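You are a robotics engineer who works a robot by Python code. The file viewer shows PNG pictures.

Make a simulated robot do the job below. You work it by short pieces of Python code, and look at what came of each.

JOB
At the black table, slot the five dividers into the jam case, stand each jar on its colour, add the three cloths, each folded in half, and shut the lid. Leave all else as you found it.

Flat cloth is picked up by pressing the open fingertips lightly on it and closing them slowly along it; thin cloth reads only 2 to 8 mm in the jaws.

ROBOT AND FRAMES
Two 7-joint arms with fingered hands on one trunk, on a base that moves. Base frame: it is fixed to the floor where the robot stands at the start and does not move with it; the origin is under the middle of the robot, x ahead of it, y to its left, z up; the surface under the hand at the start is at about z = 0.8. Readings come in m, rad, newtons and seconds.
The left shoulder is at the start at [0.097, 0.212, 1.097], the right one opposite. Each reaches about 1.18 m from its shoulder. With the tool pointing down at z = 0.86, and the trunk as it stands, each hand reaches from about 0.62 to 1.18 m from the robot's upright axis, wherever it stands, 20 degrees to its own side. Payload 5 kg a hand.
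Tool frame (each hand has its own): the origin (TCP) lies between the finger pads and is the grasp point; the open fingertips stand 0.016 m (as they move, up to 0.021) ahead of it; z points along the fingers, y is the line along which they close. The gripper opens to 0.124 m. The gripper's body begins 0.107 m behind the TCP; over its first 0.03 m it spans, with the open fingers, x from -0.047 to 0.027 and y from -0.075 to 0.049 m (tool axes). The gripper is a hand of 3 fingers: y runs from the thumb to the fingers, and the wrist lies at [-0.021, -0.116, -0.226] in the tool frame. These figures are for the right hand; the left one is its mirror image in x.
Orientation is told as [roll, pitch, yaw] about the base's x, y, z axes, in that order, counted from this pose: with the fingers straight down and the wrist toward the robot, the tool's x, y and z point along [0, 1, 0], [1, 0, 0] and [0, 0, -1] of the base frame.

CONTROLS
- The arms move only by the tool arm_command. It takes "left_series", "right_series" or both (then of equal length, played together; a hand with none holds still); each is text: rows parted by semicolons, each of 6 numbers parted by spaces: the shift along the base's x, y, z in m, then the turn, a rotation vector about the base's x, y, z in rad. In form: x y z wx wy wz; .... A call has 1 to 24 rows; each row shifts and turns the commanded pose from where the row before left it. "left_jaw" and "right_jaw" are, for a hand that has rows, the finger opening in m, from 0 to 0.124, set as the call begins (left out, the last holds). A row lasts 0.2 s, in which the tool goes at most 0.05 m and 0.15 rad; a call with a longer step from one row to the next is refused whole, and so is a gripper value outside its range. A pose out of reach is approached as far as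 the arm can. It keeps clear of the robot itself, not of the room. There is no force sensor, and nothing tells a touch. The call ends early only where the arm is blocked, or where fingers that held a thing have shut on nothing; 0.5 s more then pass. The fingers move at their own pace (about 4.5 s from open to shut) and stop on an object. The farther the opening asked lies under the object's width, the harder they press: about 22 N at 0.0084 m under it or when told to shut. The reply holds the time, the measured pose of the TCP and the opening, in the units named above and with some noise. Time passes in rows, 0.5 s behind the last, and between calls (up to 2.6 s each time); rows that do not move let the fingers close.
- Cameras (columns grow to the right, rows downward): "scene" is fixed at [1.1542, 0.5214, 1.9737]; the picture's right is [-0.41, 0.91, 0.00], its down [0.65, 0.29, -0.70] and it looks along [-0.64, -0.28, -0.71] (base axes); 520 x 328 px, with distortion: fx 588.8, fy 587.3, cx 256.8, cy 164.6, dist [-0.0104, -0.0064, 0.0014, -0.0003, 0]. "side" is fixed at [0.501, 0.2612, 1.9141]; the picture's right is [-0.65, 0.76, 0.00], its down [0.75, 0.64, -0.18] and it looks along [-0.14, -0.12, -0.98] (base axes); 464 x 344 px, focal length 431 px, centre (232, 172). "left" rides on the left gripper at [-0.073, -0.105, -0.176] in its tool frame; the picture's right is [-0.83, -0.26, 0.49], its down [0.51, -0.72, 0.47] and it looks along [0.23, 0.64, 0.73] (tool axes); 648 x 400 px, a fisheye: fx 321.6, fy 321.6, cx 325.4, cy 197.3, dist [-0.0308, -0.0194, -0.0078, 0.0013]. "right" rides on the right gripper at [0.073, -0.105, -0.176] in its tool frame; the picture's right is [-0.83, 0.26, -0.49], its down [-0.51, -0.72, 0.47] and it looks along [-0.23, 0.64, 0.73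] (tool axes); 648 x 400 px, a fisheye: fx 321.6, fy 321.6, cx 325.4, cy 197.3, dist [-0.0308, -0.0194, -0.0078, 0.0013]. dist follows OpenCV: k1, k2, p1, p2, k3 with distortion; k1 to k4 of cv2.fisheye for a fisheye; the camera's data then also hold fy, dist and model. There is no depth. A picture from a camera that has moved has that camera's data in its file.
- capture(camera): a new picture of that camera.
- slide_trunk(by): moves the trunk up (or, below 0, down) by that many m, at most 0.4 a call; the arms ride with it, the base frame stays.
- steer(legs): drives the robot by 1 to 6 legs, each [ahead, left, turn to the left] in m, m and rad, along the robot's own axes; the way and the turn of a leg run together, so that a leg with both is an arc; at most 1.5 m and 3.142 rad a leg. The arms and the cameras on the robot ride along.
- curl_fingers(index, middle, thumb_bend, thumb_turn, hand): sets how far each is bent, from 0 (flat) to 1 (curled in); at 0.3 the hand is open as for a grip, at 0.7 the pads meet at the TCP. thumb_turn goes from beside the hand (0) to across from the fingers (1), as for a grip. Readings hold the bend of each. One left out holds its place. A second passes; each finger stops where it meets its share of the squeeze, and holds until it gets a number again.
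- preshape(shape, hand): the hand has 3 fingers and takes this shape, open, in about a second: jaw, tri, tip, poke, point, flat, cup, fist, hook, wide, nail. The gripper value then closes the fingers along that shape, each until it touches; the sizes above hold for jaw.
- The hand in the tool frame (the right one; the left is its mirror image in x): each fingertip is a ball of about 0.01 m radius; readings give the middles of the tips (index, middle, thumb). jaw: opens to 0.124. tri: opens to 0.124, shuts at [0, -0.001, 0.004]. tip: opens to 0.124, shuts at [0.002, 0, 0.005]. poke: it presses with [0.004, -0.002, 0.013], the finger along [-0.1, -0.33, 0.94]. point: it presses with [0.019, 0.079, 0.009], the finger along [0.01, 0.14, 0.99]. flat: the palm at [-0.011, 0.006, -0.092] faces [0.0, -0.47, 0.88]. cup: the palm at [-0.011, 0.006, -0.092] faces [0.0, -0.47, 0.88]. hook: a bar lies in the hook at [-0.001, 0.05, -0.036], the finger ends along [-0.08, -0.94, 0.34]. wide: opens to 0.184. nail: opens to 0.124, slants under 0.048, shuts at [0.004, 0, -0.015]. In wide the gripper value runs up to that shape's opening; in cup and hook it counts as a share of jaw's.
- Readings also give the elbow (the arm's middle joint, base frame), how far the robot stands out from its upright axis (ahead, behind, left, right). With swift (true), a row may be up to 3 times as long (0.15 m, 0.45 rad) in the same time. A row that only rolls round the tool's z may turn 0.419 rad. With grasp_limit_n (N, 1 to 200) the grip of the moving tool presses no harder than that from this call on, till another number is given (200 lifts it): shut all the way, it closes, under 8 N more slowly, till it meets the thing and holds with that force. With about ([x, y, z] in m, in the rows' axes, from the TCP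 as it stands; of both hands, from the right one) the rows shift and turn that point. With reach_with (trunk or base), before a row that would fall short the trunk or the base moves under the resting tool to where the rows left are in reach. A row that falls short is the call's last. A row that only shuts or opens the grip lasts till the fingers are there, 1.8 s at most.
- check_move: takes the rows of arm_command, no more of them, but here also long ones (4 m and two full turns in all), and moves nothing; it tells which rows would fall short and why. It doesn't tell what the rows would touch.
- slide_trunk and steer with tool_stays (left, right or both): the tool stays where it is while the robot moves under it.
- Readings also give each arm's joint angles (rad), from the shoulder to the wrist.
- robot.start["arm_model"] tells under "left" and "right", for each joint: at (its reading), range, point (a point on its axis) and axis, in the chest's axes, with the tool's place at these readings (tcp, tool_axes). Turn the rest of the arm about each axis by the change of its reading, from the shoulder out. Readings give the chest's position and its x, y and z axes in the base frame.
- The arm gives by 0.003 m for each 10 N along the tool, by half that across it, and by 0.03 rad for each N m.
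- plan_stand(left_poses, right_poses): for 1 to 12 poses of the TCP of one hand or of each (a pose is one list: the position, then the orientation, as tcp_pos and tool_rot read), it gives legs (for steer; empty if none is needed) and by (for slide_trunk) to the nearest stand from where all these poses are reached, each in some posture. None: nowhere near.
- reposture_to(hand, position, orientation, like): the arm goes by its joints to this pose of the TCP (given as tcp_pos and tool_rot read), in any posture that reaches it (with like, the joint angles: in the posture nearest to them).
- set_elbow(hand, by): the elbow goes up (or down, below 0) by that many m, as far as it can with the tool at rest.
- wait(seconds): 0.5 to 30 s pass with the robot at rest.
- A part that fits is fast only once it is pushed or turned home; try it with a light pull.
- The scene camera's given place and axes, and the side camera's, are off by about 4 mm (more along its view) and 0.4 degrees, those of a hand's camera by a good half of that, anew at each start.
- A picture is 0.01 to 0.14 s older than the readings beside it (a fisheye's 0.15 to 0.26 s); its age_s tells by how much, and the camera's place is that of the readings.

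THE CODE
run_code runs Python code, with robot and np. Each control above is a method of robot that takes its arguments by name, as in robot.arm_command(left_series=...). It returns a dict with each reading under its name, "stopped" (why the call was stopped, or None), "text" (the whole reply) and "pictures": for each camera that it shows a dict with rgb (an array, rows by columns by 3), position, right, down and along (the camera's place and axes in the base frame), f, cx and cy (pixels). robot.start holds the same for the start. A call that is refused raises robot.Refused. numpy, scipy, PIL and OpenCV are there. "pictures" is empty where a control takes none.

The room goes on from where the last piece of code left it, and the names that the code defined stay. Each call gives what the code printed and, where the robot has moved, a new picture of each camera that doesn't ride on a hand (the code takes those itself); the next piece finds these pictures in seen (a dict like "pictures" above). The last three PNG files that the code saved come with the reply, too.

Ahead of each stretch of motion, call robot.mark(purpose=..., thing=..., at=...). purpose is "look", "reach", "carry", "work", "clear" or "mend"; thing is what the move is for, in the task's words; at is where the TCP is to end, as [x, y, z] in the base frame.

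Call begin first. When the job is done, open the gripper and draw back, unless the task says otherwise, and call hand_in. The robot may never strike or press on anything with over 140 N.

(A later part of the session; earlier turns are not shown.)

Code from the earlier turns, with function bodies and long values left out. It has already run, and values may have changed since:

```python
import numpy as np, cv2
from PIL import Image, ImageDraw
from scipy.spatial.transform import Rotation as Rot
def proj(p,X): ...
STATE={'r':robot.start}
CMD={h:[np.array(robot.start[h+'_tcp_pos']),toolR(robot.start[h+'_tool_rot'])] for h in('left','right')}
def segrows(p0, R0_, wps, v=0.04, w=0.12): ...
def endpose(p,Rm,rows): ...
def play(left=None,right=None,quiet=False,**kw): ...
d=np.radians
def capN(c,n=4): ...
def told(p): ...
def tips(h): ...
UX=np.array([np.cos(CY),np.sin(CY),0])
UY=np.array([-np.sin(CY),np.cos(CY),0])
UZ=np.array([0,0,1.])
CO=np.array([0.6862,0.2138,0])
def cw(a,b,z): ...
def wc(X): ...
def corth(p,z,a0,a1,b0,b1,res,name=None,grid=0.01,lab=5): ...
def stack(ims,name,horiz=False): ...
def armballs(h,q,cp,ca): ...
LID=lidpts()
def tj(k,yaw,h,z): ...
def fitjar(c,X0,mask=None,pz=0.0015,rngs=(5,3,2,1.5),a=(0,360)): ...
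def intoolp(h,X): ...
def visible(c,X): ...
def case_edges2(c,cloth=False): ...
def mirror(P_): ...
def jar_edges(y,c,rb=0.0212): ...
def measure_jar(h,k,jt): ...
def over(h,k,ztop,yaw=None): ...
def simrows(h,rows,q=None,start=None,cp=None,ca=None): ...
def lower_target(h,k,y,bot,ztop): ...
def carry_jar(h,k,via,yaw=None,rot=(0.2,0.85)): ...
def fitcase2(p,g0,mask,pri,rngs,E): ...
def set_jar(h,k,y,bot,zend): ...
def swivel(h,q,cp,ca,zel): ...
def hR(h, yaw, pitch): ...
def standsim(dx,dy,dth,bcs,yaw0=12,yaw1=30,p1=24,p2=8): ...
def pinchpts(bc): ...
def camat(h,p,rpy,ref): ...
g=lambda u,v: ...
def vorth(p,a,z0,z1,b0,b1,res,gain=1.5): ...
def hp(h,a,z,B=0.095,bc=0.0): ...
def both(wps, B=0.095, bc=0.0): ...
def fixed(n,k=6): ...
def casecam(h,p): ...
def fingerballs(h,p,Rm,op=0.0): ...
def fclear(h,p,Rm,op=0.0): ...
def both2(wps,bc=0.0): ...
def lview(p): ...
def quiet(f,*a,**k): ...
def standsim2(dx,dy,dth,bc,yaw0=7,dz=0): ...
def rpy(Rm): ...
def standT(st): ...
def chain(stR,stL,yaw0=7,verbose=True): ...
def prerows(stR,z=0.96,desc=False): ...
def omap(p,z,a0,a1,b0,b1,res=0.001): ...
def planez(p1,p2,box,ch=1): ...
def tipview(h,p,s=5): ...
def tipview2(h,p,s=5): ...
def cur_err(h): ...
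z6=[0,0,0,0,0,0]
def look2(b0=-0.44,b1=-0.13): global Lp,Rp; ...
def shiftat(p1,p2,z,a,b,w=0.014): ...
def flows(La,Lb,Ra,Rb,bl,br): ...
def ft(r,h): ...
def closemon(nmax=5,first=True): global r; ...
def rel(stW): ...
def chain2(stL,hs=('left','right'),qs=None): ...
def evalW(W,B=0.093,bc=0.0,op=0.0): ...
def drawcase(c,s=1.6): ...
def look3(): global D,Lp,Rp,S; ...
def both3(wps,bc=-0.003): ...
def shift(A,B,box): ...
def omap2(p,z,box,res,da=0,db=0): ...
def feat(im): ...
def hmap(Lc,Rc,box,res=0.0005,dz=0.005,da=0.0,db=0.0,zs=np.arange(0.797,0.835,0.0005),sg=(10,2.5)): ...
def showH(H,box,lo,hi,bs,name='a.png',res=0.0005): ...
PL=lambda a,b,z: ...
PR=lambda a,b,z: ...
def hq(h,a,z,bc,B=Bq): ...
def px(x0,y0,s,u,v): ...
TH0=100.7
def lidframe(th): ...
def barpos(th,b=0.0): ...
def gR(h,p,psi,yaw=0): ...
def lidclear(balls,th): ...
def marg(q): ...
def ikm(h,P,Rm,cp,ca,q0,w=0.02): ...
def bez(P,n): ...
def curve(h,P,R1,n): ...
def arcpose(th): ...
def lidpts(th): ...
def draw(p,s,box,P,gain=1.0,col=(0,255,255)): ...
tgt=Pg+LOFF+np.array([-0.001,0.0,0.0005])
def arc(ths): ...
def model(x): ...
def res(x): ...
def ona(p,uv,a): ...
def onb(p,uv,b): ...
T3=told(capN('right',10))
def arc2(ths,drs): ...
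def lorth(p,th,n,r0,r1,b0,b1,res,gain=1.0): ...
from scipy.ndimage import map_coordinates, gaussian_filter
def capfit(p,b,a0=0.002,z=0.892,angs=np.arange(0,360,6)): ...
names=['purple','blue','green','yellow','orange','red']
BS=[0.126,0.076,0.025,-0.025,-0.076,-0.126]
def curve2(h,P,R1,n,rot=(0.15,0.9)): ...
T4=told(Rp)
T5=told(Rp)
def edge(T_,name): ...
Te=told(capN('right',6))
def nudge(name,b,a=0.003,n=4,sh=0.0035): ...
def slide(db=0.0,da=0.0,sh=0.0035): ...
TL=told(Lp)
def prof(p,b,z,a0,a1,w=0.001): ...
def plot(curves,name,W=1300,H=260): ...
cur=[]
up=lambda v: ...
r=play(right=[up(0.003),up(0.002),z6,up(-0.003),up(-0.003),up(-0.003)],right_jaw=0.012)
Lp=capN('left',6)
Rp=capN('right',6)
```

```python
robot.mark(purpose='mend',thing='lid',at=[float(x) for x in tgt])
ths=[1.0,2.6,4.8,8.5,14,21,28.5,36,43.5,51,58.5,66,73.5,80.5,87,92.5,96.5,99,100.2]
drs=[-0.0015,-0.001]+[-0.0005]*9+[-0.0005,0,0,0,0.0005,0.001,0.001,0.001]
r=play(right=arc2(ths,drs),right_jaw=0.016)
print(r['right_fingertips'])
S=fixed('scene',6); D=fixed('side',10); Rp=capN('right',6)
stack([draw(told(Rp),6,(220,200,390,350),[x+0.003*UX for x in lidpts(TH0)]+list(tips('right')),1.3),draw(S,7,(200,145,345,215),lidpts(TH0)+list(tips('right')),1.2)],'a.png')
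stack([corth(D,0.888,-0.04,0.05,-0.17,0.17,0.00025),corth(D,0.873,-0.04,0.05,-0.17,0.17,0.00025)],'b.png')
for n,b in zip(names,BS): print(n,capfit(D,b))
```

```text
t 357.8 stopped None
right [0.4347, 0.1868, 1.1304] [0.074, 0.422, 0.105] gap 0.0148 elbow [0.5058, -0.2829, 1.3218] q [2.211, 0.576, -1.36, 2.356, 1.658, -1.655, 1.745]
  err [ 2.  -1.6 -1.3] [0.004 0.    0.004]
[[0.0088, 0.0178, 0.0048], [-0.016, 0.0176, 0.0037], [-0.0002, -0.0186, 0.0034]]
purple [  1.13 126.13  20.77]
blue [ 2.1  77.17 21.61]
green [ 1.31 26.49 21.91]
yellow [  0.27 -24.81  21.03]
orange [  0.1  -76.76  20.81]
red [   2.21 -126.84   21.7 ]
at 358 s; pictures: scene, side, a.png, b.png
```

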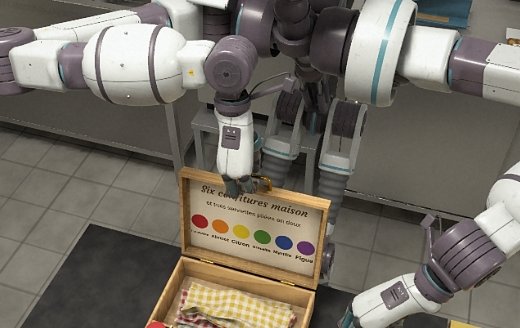

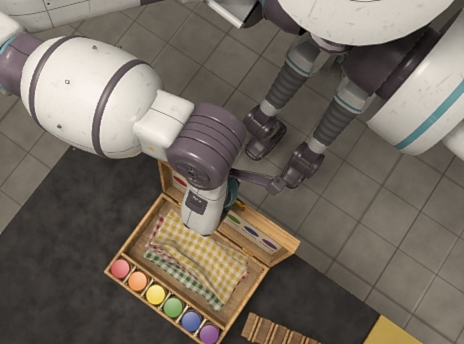

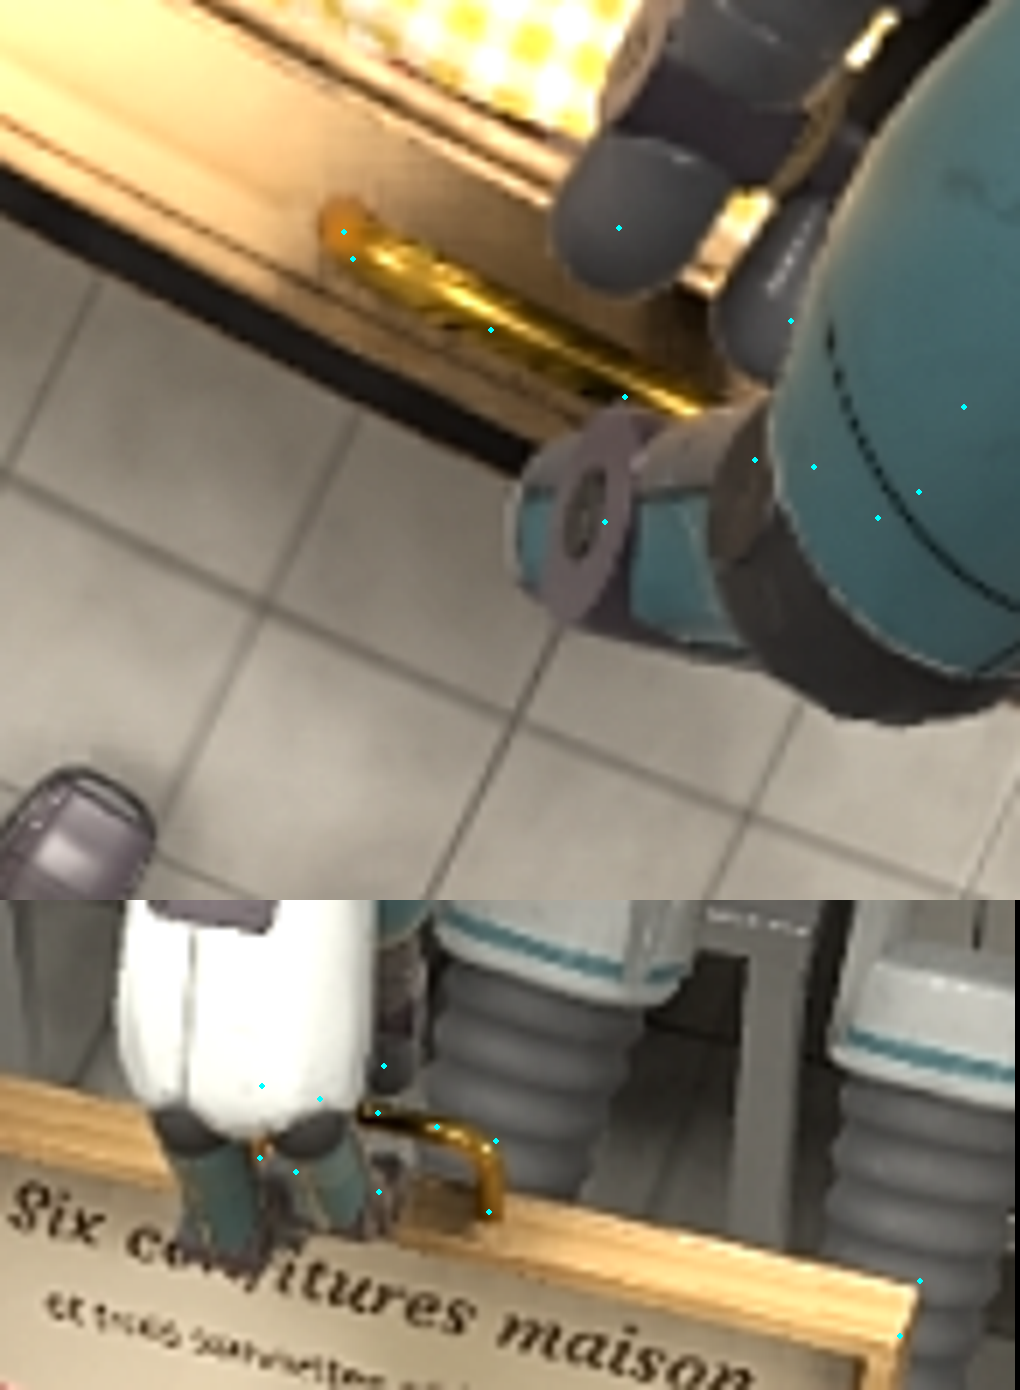

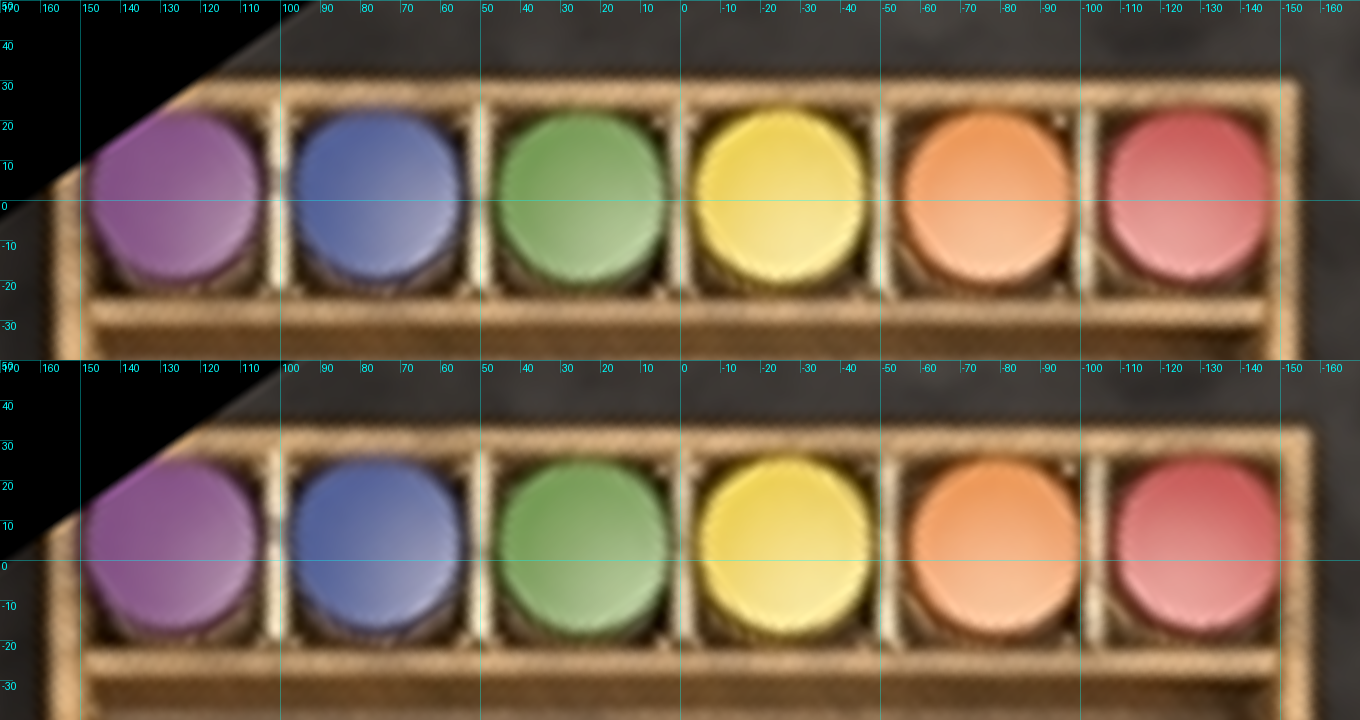

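```python
def edgepos(As,y,lo,hi,sign):
    g=np.gradient(y)*sign; m=(As>lo)&(As<hi); return As[np.argmax(np.where(m,g,-9))]*1000
for nm,T_,z,bds in(('T4',T4,0.8845,[0.0985,0.0480,-0.0015,-0.0520,-0.1035]),('T5',T5,0.8845,[0.0975,0.0475,-0.002,-0.052]),('Te',Te,0.8845,[0.0985,0.0478,-0.002,-0.052])):
    out=[]
    for bd in bds:
        bs=np.arange(bd-0.004,bd+0.004,0.0002); sc=[prof(T_,b,z,0.0,0.015,0.001)[1].mean() for b in bs]; b=bs[int(np.argmax(sc))]
        As,y=prof(T_,b,z,-0.03,0.04,0.0007); fe=edgepos(As,y,0.022,0.031,-1); re=edgepos(As,y,-0.023,-0.015,1)
        w=np.mean([edgepos(*prof(T_,b+s*0.0075,z,0.015,0.04,0.002),0.021,0.028,-1) for s in(1,-1)])
        pa=np.mean([edgepos(*prof(T_,b+s*0.015,z,-0.04,-0.02,0.003),-0.035,-0.028,1) for s in(1,-1)])
        out.append('b%.1f front %.2f rear %.2f'%(b*1000,fe-w,re-pa))
    print(nm,' | '.join(out))
corth(T4,0.8845,0.008,0.036,-0.125,0.12,0.00015).resize((1633,560)).save('c.png')
```

```text
T4 b98.5 front 1.10 rear 11.25 | b48.4 front 1.10 rear 11.40 | b-1.7 front 0.65 rear 11.10 | b-52.2 front 0.15 rear 10.55 | b-99.5 front -0.00 rear 14.95
T5 b97.5 front 2.70 rear 12.25 | b47.5 front 2.85 rear 12.30 | b-2.6 front 2.80 rear 11.95 | b-48.2 front -1.05 rear 9.75
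Te b98.9 front 3.05 rear 12.90 | b48.4 front 3.55 rear 12.95 | b-2.4 front 2.85 rear 12.35 | b-48.2 front 0.85 rear 9.65
at 358 s; pictures: c.png
```

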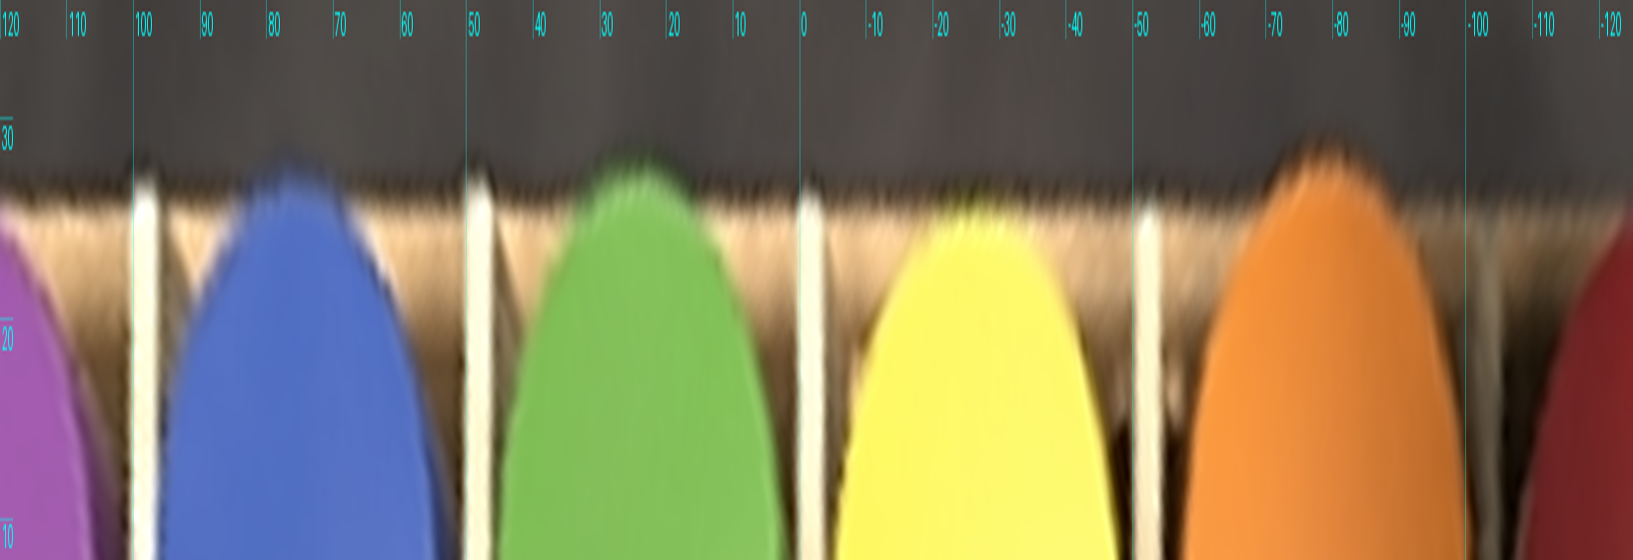

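```python
r=STATE['r']; cp,ca=np.array(r['chest position']),r['chest axes']
RD=hR('right',-7,0)
PD=cw(0.0045,0.100-0.004,0.889); pn,Rn=CMD['right']
rows=curve2('right',[pn-0.13*Rn[:,2],cw(0.0045,0.094,1.12),PD+0.07*UZ,PD],RD,17,rot=(0.12,0.75))
print(np.round(np.linalg.norm(np.array(rows)[:,:3],axis=1),3))
p,Rm=CMD['right']; out=[]; path=[]
for i,row in enumerate(rows):
    p,Rm=endpose(p,Rm,[row]); op=min(0.064,0.015+0.027*(0.2*(i+1)+0.27)); path.append(np.round(wc(p),4))
    out.append(min(np.linalg.norm(LID-c,axis=1).min()-rr for c,rr in fingerballs('right',p,Rm,op)))
print(np.round(out,3),path[-4:])
m,q=simrows('right',rows)
BL_,_=armballs('left',r['left_joint angles'],cp,ca); BR_,_=armballs('right',q,cp,ca)
mh=min(np.linalg.norm(c1-c2)-r1-r2 for c1,r1,_ in BR_ for c2,r2,_ in BL_); print('arms',mh)
assert m>0.03 and min(out)>0.008 and mh>0.03
robot.mark(purpose='mend',thing='dividers',at=[float(x) for x in PD-0.0035*UX])
r=play(right=rows,right_jaw=0.064)
Ta=told(capN('right',6)); Lp=capN('left',6)
print([np.round(wc(t),4) for t in tips('right')],r['right_bend'])
corth(Ta,0.8845,-0.05,0.06,0.05,0.18,0.00011).save('c.png')
draw(told(Lp),7,(330,40,490,200),list(tips('right')),1.3).save('f.png')
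```

```text
[0.015 0.018 0.021 0.024 0.029 0.035 0.039 0.042 0.042 0.041 0.038 0.034
 0.029 0.024 0.019 0.013 0.009]
[0.015 0.027 0.04  0.053 0.066 0.083 0.095 0.113 0.13  0.142 0.147 0.147
 0.147 0.146 0.143 0.141 0.14 ] [array([0.0032, 0.0952, 0.9296]), array([0.0042, 0.0958, 0.9111]), array([0.0045, 0.096 , 0.8977]), array([0.0045, 0.096 , 0.889 ])]
right 17 rows e0.000 elb [ 0.56 -0.14  1.21] q [ 1.99  0.26 -1.79  1.87  0.8  -1.46  1.77] up 0.143 fore 0.067 wr 0.062 hand 0.056 cam 0.125
arms 0.08444709818510196
t 361.7 stopped None
right [0.6825, 0.3087, 0.8883] [0.002, 0.002, -0.025] gap 0.0629 elbow [0.5601, -0.143, 1.209] q [1.983, 0.267, -1.789, 1.864, 0.803, -1.457, 1.768]
  err [ 1.4 -1.1 -0.7] [ 0.002  0.002 -0.002]
[array([0.0487, 0.0991, 0.8831]), array([0.0461, 0.0733, 0.8833]), array([-0.0373,  0.1006,  0.8855])] [0.49, 0.49, 0.5, 1.0]
at 362 s; pictures: scene, side, c.png, f.png
```

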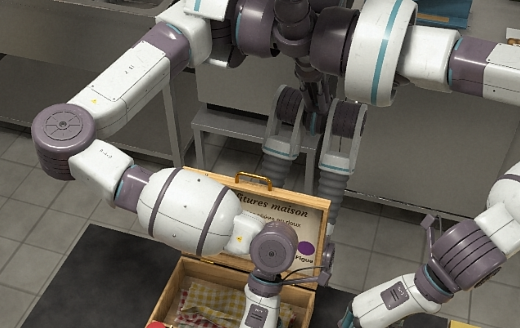

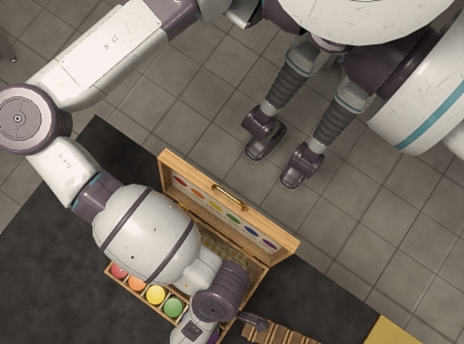

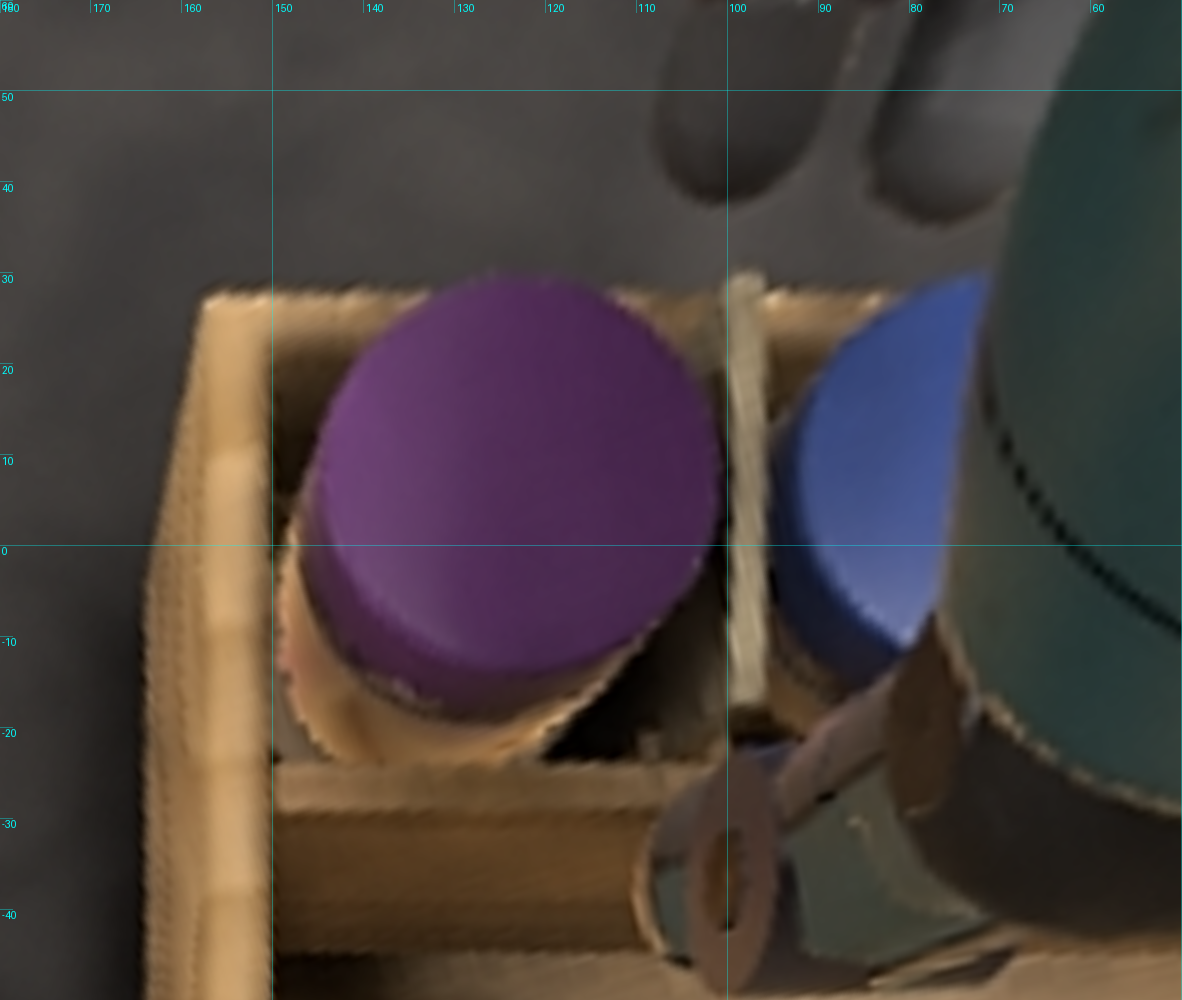

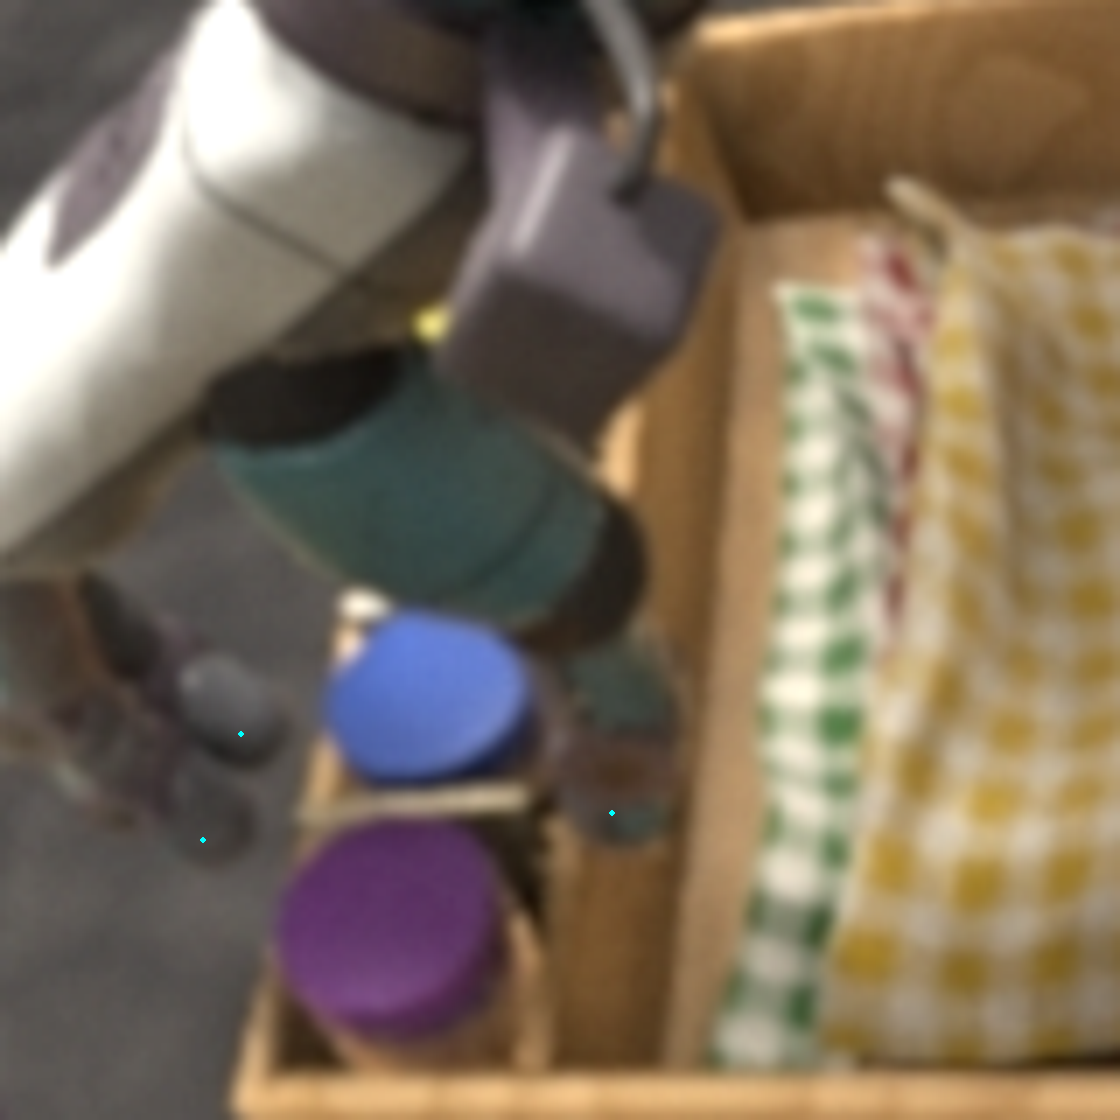

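```python
def dmeas(T_,bd,z=0.8845):
    bs=np.arange(bd-0.004,bd+0.004,0.0002); sc=[prof(T_,b,z,0.0,0.012,0.001)[1].mean() for b in bs]; b=bs[int(np.argmax(sc))]
    As,y=prof(T_,b,z,-0.03,0.04,0.0007); return round(b*1000,1),round(edgepos(As,y,0.022,0.034,-1),2),round(edgepos(As,y,-0.023,-0.012,1),2)
def dslide(sh=0.0037):
    r=robot.curl_fingers(index=0.6,thumb_bend=0.6,hand='right'); STATE['r']=r; print('pinch',r['right_fingertips'],r['right_bend'],r['stopped'])
    T0=told(capN('right',3))
    r=play(right=[np.r_[-0.57*sh*UX,0,0,0],np.r_[-0.43*sh*UX,0,0,0]],quiet=True); print('slid',r['right_fingertips'],np.round(wc(r['right_tcp_pos']),4))
    return T0,told(capN('right',3))
Tb,Tc=dslide()
stack([corth(t,0.8845,-0.03,0.04,0.06,0.165,0.00011) for t in(Ta,Tb,Tc)],'c.png')
```

```text
pinch [[0.0084, 0.0311, 0.0065], [-0.0163, 0.0427, 0.0049], [0.0008, -0.0307, 0.0042]] [0.56, 0.49, 0.59, 1.0] None
slid [[0.0094, 0.032, 0.0053], [-0.0163, 0.0427, 0.0049], [0.0008, -0.0292, 0.0042]] [0.0018 0.0952 0.8885]
at 364 s; pictures: scene, side, c.png
```

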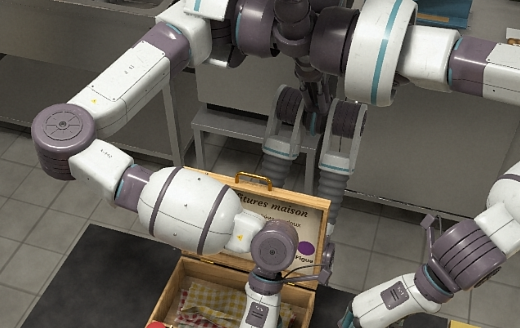

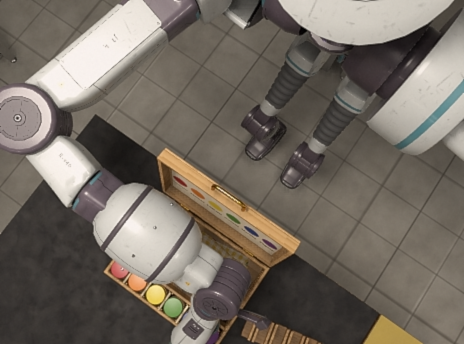

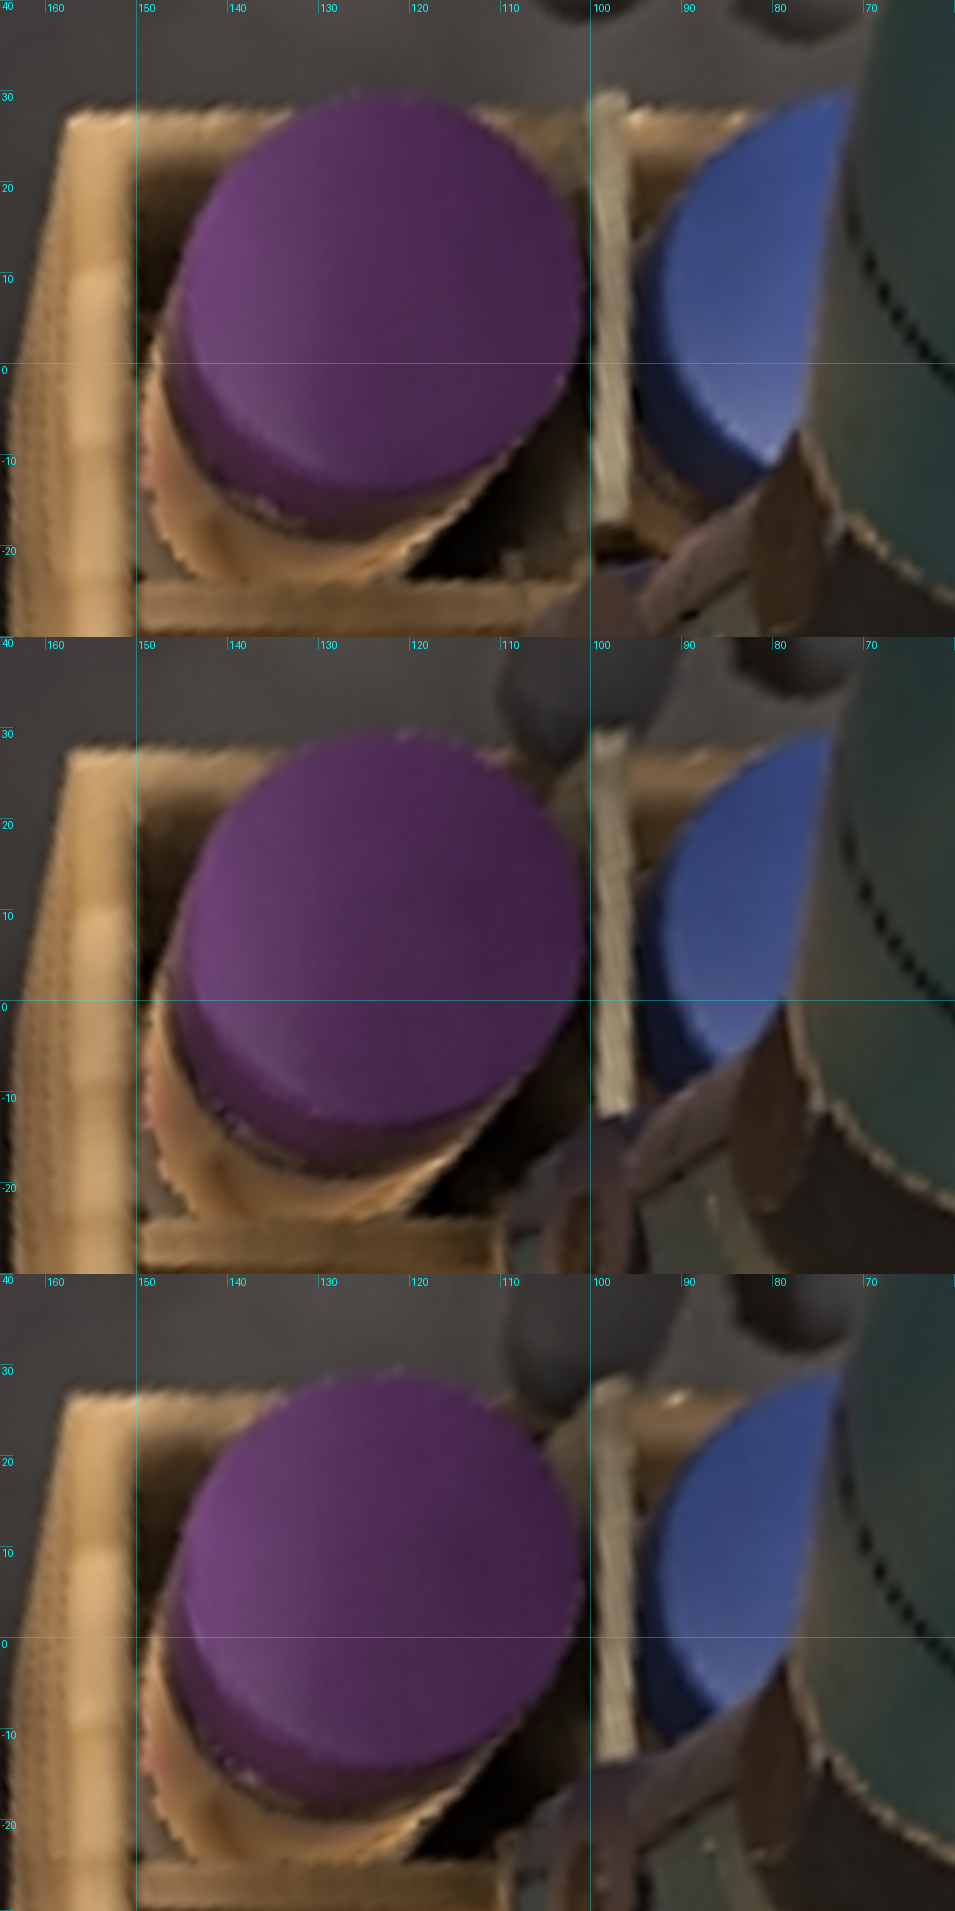

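```python
mv=lambda da,dz,pt=0:np.r_[da*UX+dz*UZ,d(pt)*UY]
r=play(right=[mv(0.0033,0.0007,1.0),mv(0.0029,0.0006,1.0)],quiet=True); print(r['right_fingertips'],np.round(wc(r['right_tcp_pos']),4))
Td=told(capN('right',4))
r=play(right=[z6],right_jaw=0.062,quiet=True); print(r['right_fingertips'])
Te2=told(capN('right',8))
stack([corth(t,0.8845,-0.03,0.04,0.06,0.165,0.00011) for t in(Ta,Td,Te2)],'c.png')
for t in(Ta,Tb,Tc,Td,Te2):
    m=dmeas(t,0.098); w=edgepos(*prof(t,0.146,0.8845,0.015,0.04,0.005),0.022,0.033,-1); pa=edgepos(*prof(t,0.142,0.8845,-0.035,-0.015,0.004),-0.028,-0.02,-1)
    print(m,round(w,2),round(pa,2),'front-wall %.2f rear-part %.2f'%(m[1]-w,m[2]-pa),np.round(wc(t['position']),4))
```

```text
[[0.0094, 0.0309, 0.005], [-0.0163, 0.0427, 0.0049], [0.0005, -0.0321, 0.005]] [0.0048 0.095  0.8891]
[[0.0085, 0.0398, 0.0036], [-0.0161, 0.0481, 0.005], [0.0005, -0.0432, 0.0026]]
(np.float64(97.6), np.float64(30.0), np.float64(-17.3)) 27.8 -23.9 front-wall 2.20 rear-part 6.60 [-0.091   0.1812  1.0662]
(np.float64(97.6), np.float64(29.7), np.float64(-12.5)) 27.4 -24.0 front-wall 2.30 rear-part 11.50 [-0.0932  0.1811  1.067 ]
(np.float64(97.4), np.float64(28.8), np.float64(-13.4)) 26.6 -24.8 front-wall 2.20 rear-part 11.40 [-0.095   0.1811  1.0665]
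(np.float64(96.8), np.float64(29.6), np.float64(-12.0)) 28.1 -23.5 front-wall 1.50 rear-part 11.50 [-0.0856  0.1814  1.0703]
(np.float64(97.6), np.float64(28.7), np.float64(-18.3)) 27.8 -23.3 front-wall 0.90 rear-part 5.00 [-0.0827  0.181   1.0701]
at 366 s; pictures: scene, side, c.png
```

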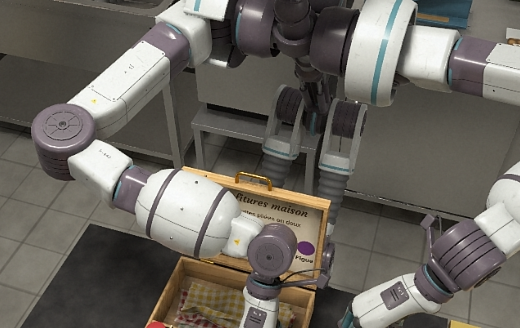

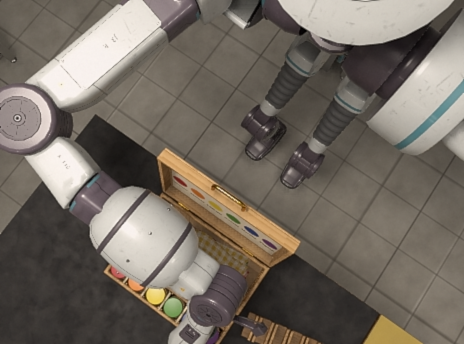

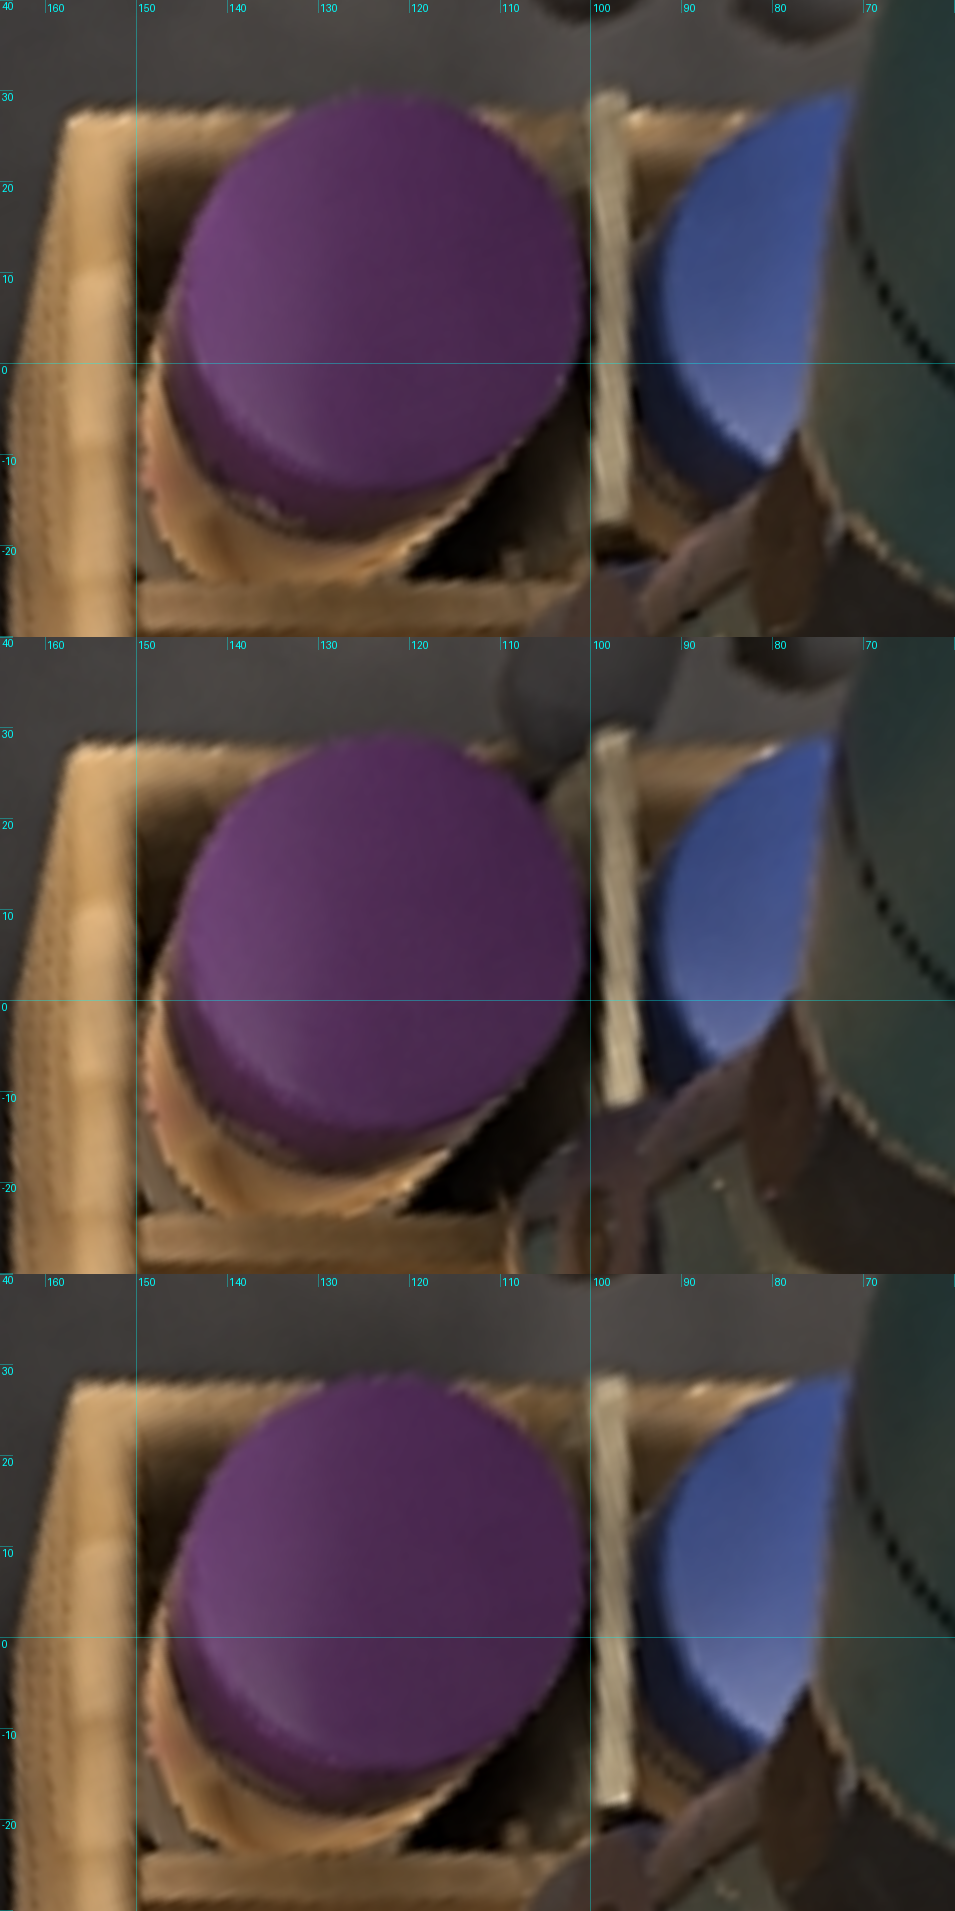

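```python
def todiv(b,a=0.0045,n=3):
    P=cw(a,b,0.889); p0,R0=CMD['right']; rv=Rot.from_matrix(RD@R0.T).as_rotvec(); W=[]
    robot.mark(purpose='mend',thing='dividers',at=[float(x) for x in P])
    for t in np.linspace(0,1,n+1)[1:]:
        s=0.5*t+0.5*t*t*(3-2*t); W.append((p0+(P-p0)*s+0.004*np.sin(np.pi*t)*UZ,Rot.from_rotvec(rv*s).as_matrix()@R0,1))
    r=play(right=segrows(p0,R0,W),quiet=True); print([np.round(wc(t),4) for t in tips('right')])
    return told(capN('right',12))
Tg=todiv(0.044)
corth(Tg,0.8845,-0.045,0.06,0.02,0.165,0.0001).save('c.png')
print(dmeas(Tg,0.099),dmeas(Tg,0.0485),np.round(wc(Tg['position']),4))
for b in(0.146,0.107,0.092,0.056): print(b,edgepos(*prof(Tg,b,0.8845,0.015,0.04,0.002),0.022,0.033,-1))
```

```text
[array([0.0477, 0.0459, 0.8826]), array([0.0447, 0.0217, 0.8824]), array([-0.0349,  0.0476,  0.8856])]
(np.float64(96.6), np.float64(29.1), np.float64(-17.6)) (np.float64(45.1), np.float64(29.6), np.float64(-17.2)) [-0.0906  0.1279  1.0658]
0.146 27.399999999999924
0.107 27.399999999999924
0.092 27.399999999999924
0.056 27.499999999999925
at 367 s; pictures: scene, side, c.png
```

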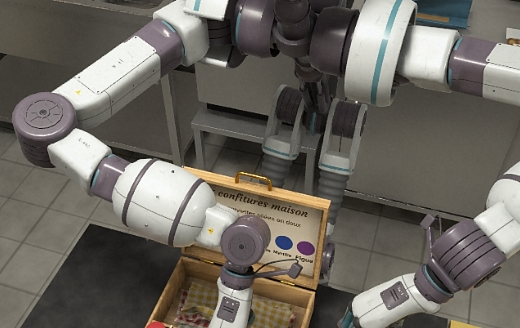

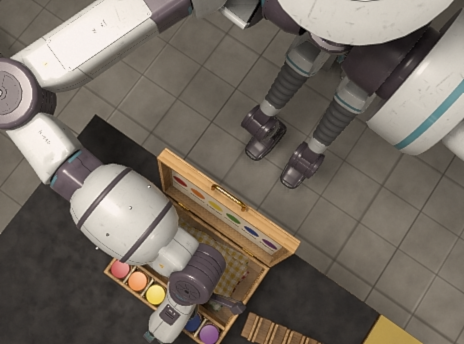

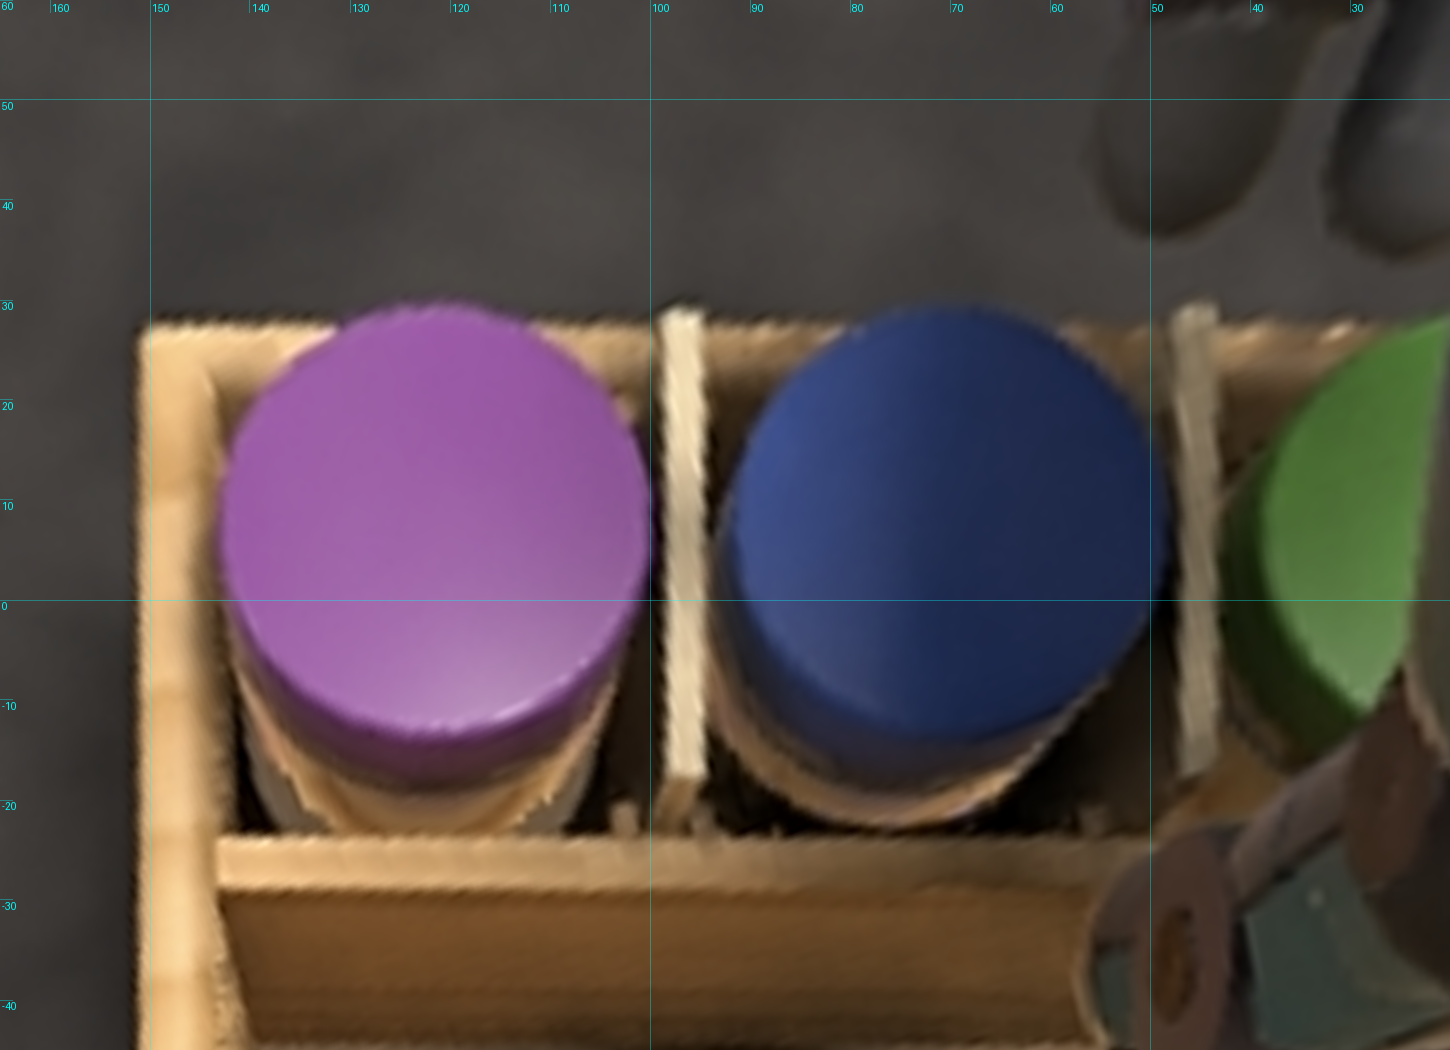

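```python
def rock():
    r=robot.curl_fingers(index=0.6,thumb_bend=0.6,hand='right'); STATE['r']=r; print('pinch',r['right_fingertips'],r['stopped'])
    r=play(right=[mv(0.001,0.0008,1.7),mv(0.0008,0.0004,1.3)],quiet=True); print('rock',r['right_fingertips'],np.round(wc(r['right_tcp_pos']),4))
    T1=told(capN('right',3))
    r=play(right=[z6],right_jaw=0.062,quiet=True)
    return T1
def report(T_,bds,wb):
    w=[edgepos(*prof(T_,b,0.8845,0.015,0.04,0.002),0.022,0.033,-1) for b in wb]; wf=np.polyfit(wb,w,1)
    pa=[edgepos(*prof(T_,b,0.8845,-0.036,-0.02,0.004),-0.032,-0.026,1) for b in wb]; pf=np.polyfit(wb,pa,1)
    for bd in bds:
        m=dmeas(T_,bd); print('b %.1f front %.2f rear %.2f'%(m[0],m[1]-np.polyval(wf,bd),m[2]-np.polyval(pf,bd)))
    print('wall',np.round(w,1),'part',np.round(pa,1),'cam',np.round(wc(T_['position']),4))
T1=rock()
Tg2=todiv(-0.0075)
corth(Tg2,0.8845,-0.045,0.06,-0.03,0.165,0.00012).save('c.png')
report(Tg2,[0.097,0.046,-0.004],[0.143,0.106,0.088,0.055,0.036,0.005])
```

```text
pinch [[0.0091, 0.0306, 0.0062], [-0.0155, 0.0409, 0.005], [0.0005, -0.0313, 0.0052]] None
rock [[0.0091, 0.0296, 0.0056], [-0.0155, 0.0409, 0.005], [-0.0005, -0.032, 0.0057]] [0.0049 0.0428 0.8897]
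[array([ 0.0463, -0.0051,  0.8818]), array([ 0.0513, -0.0313,  0.8828]), array([-0.037 , -0.0032,  0.8839])]
b 99.2 front 1.50 rear 10.91
b 47.8 front 1.60 rear 10.84
b -3.4 front 1.40 rear 9.98
wall [26.5 26.7 26.6 26.6 26.6 26.9] part [-30.1 -30.1 -30.2 -30.  -29.9 -27.8] cam [-0.0909  0.0763  1.0661]
at 371 s; pictures: scene, side, c.png
```

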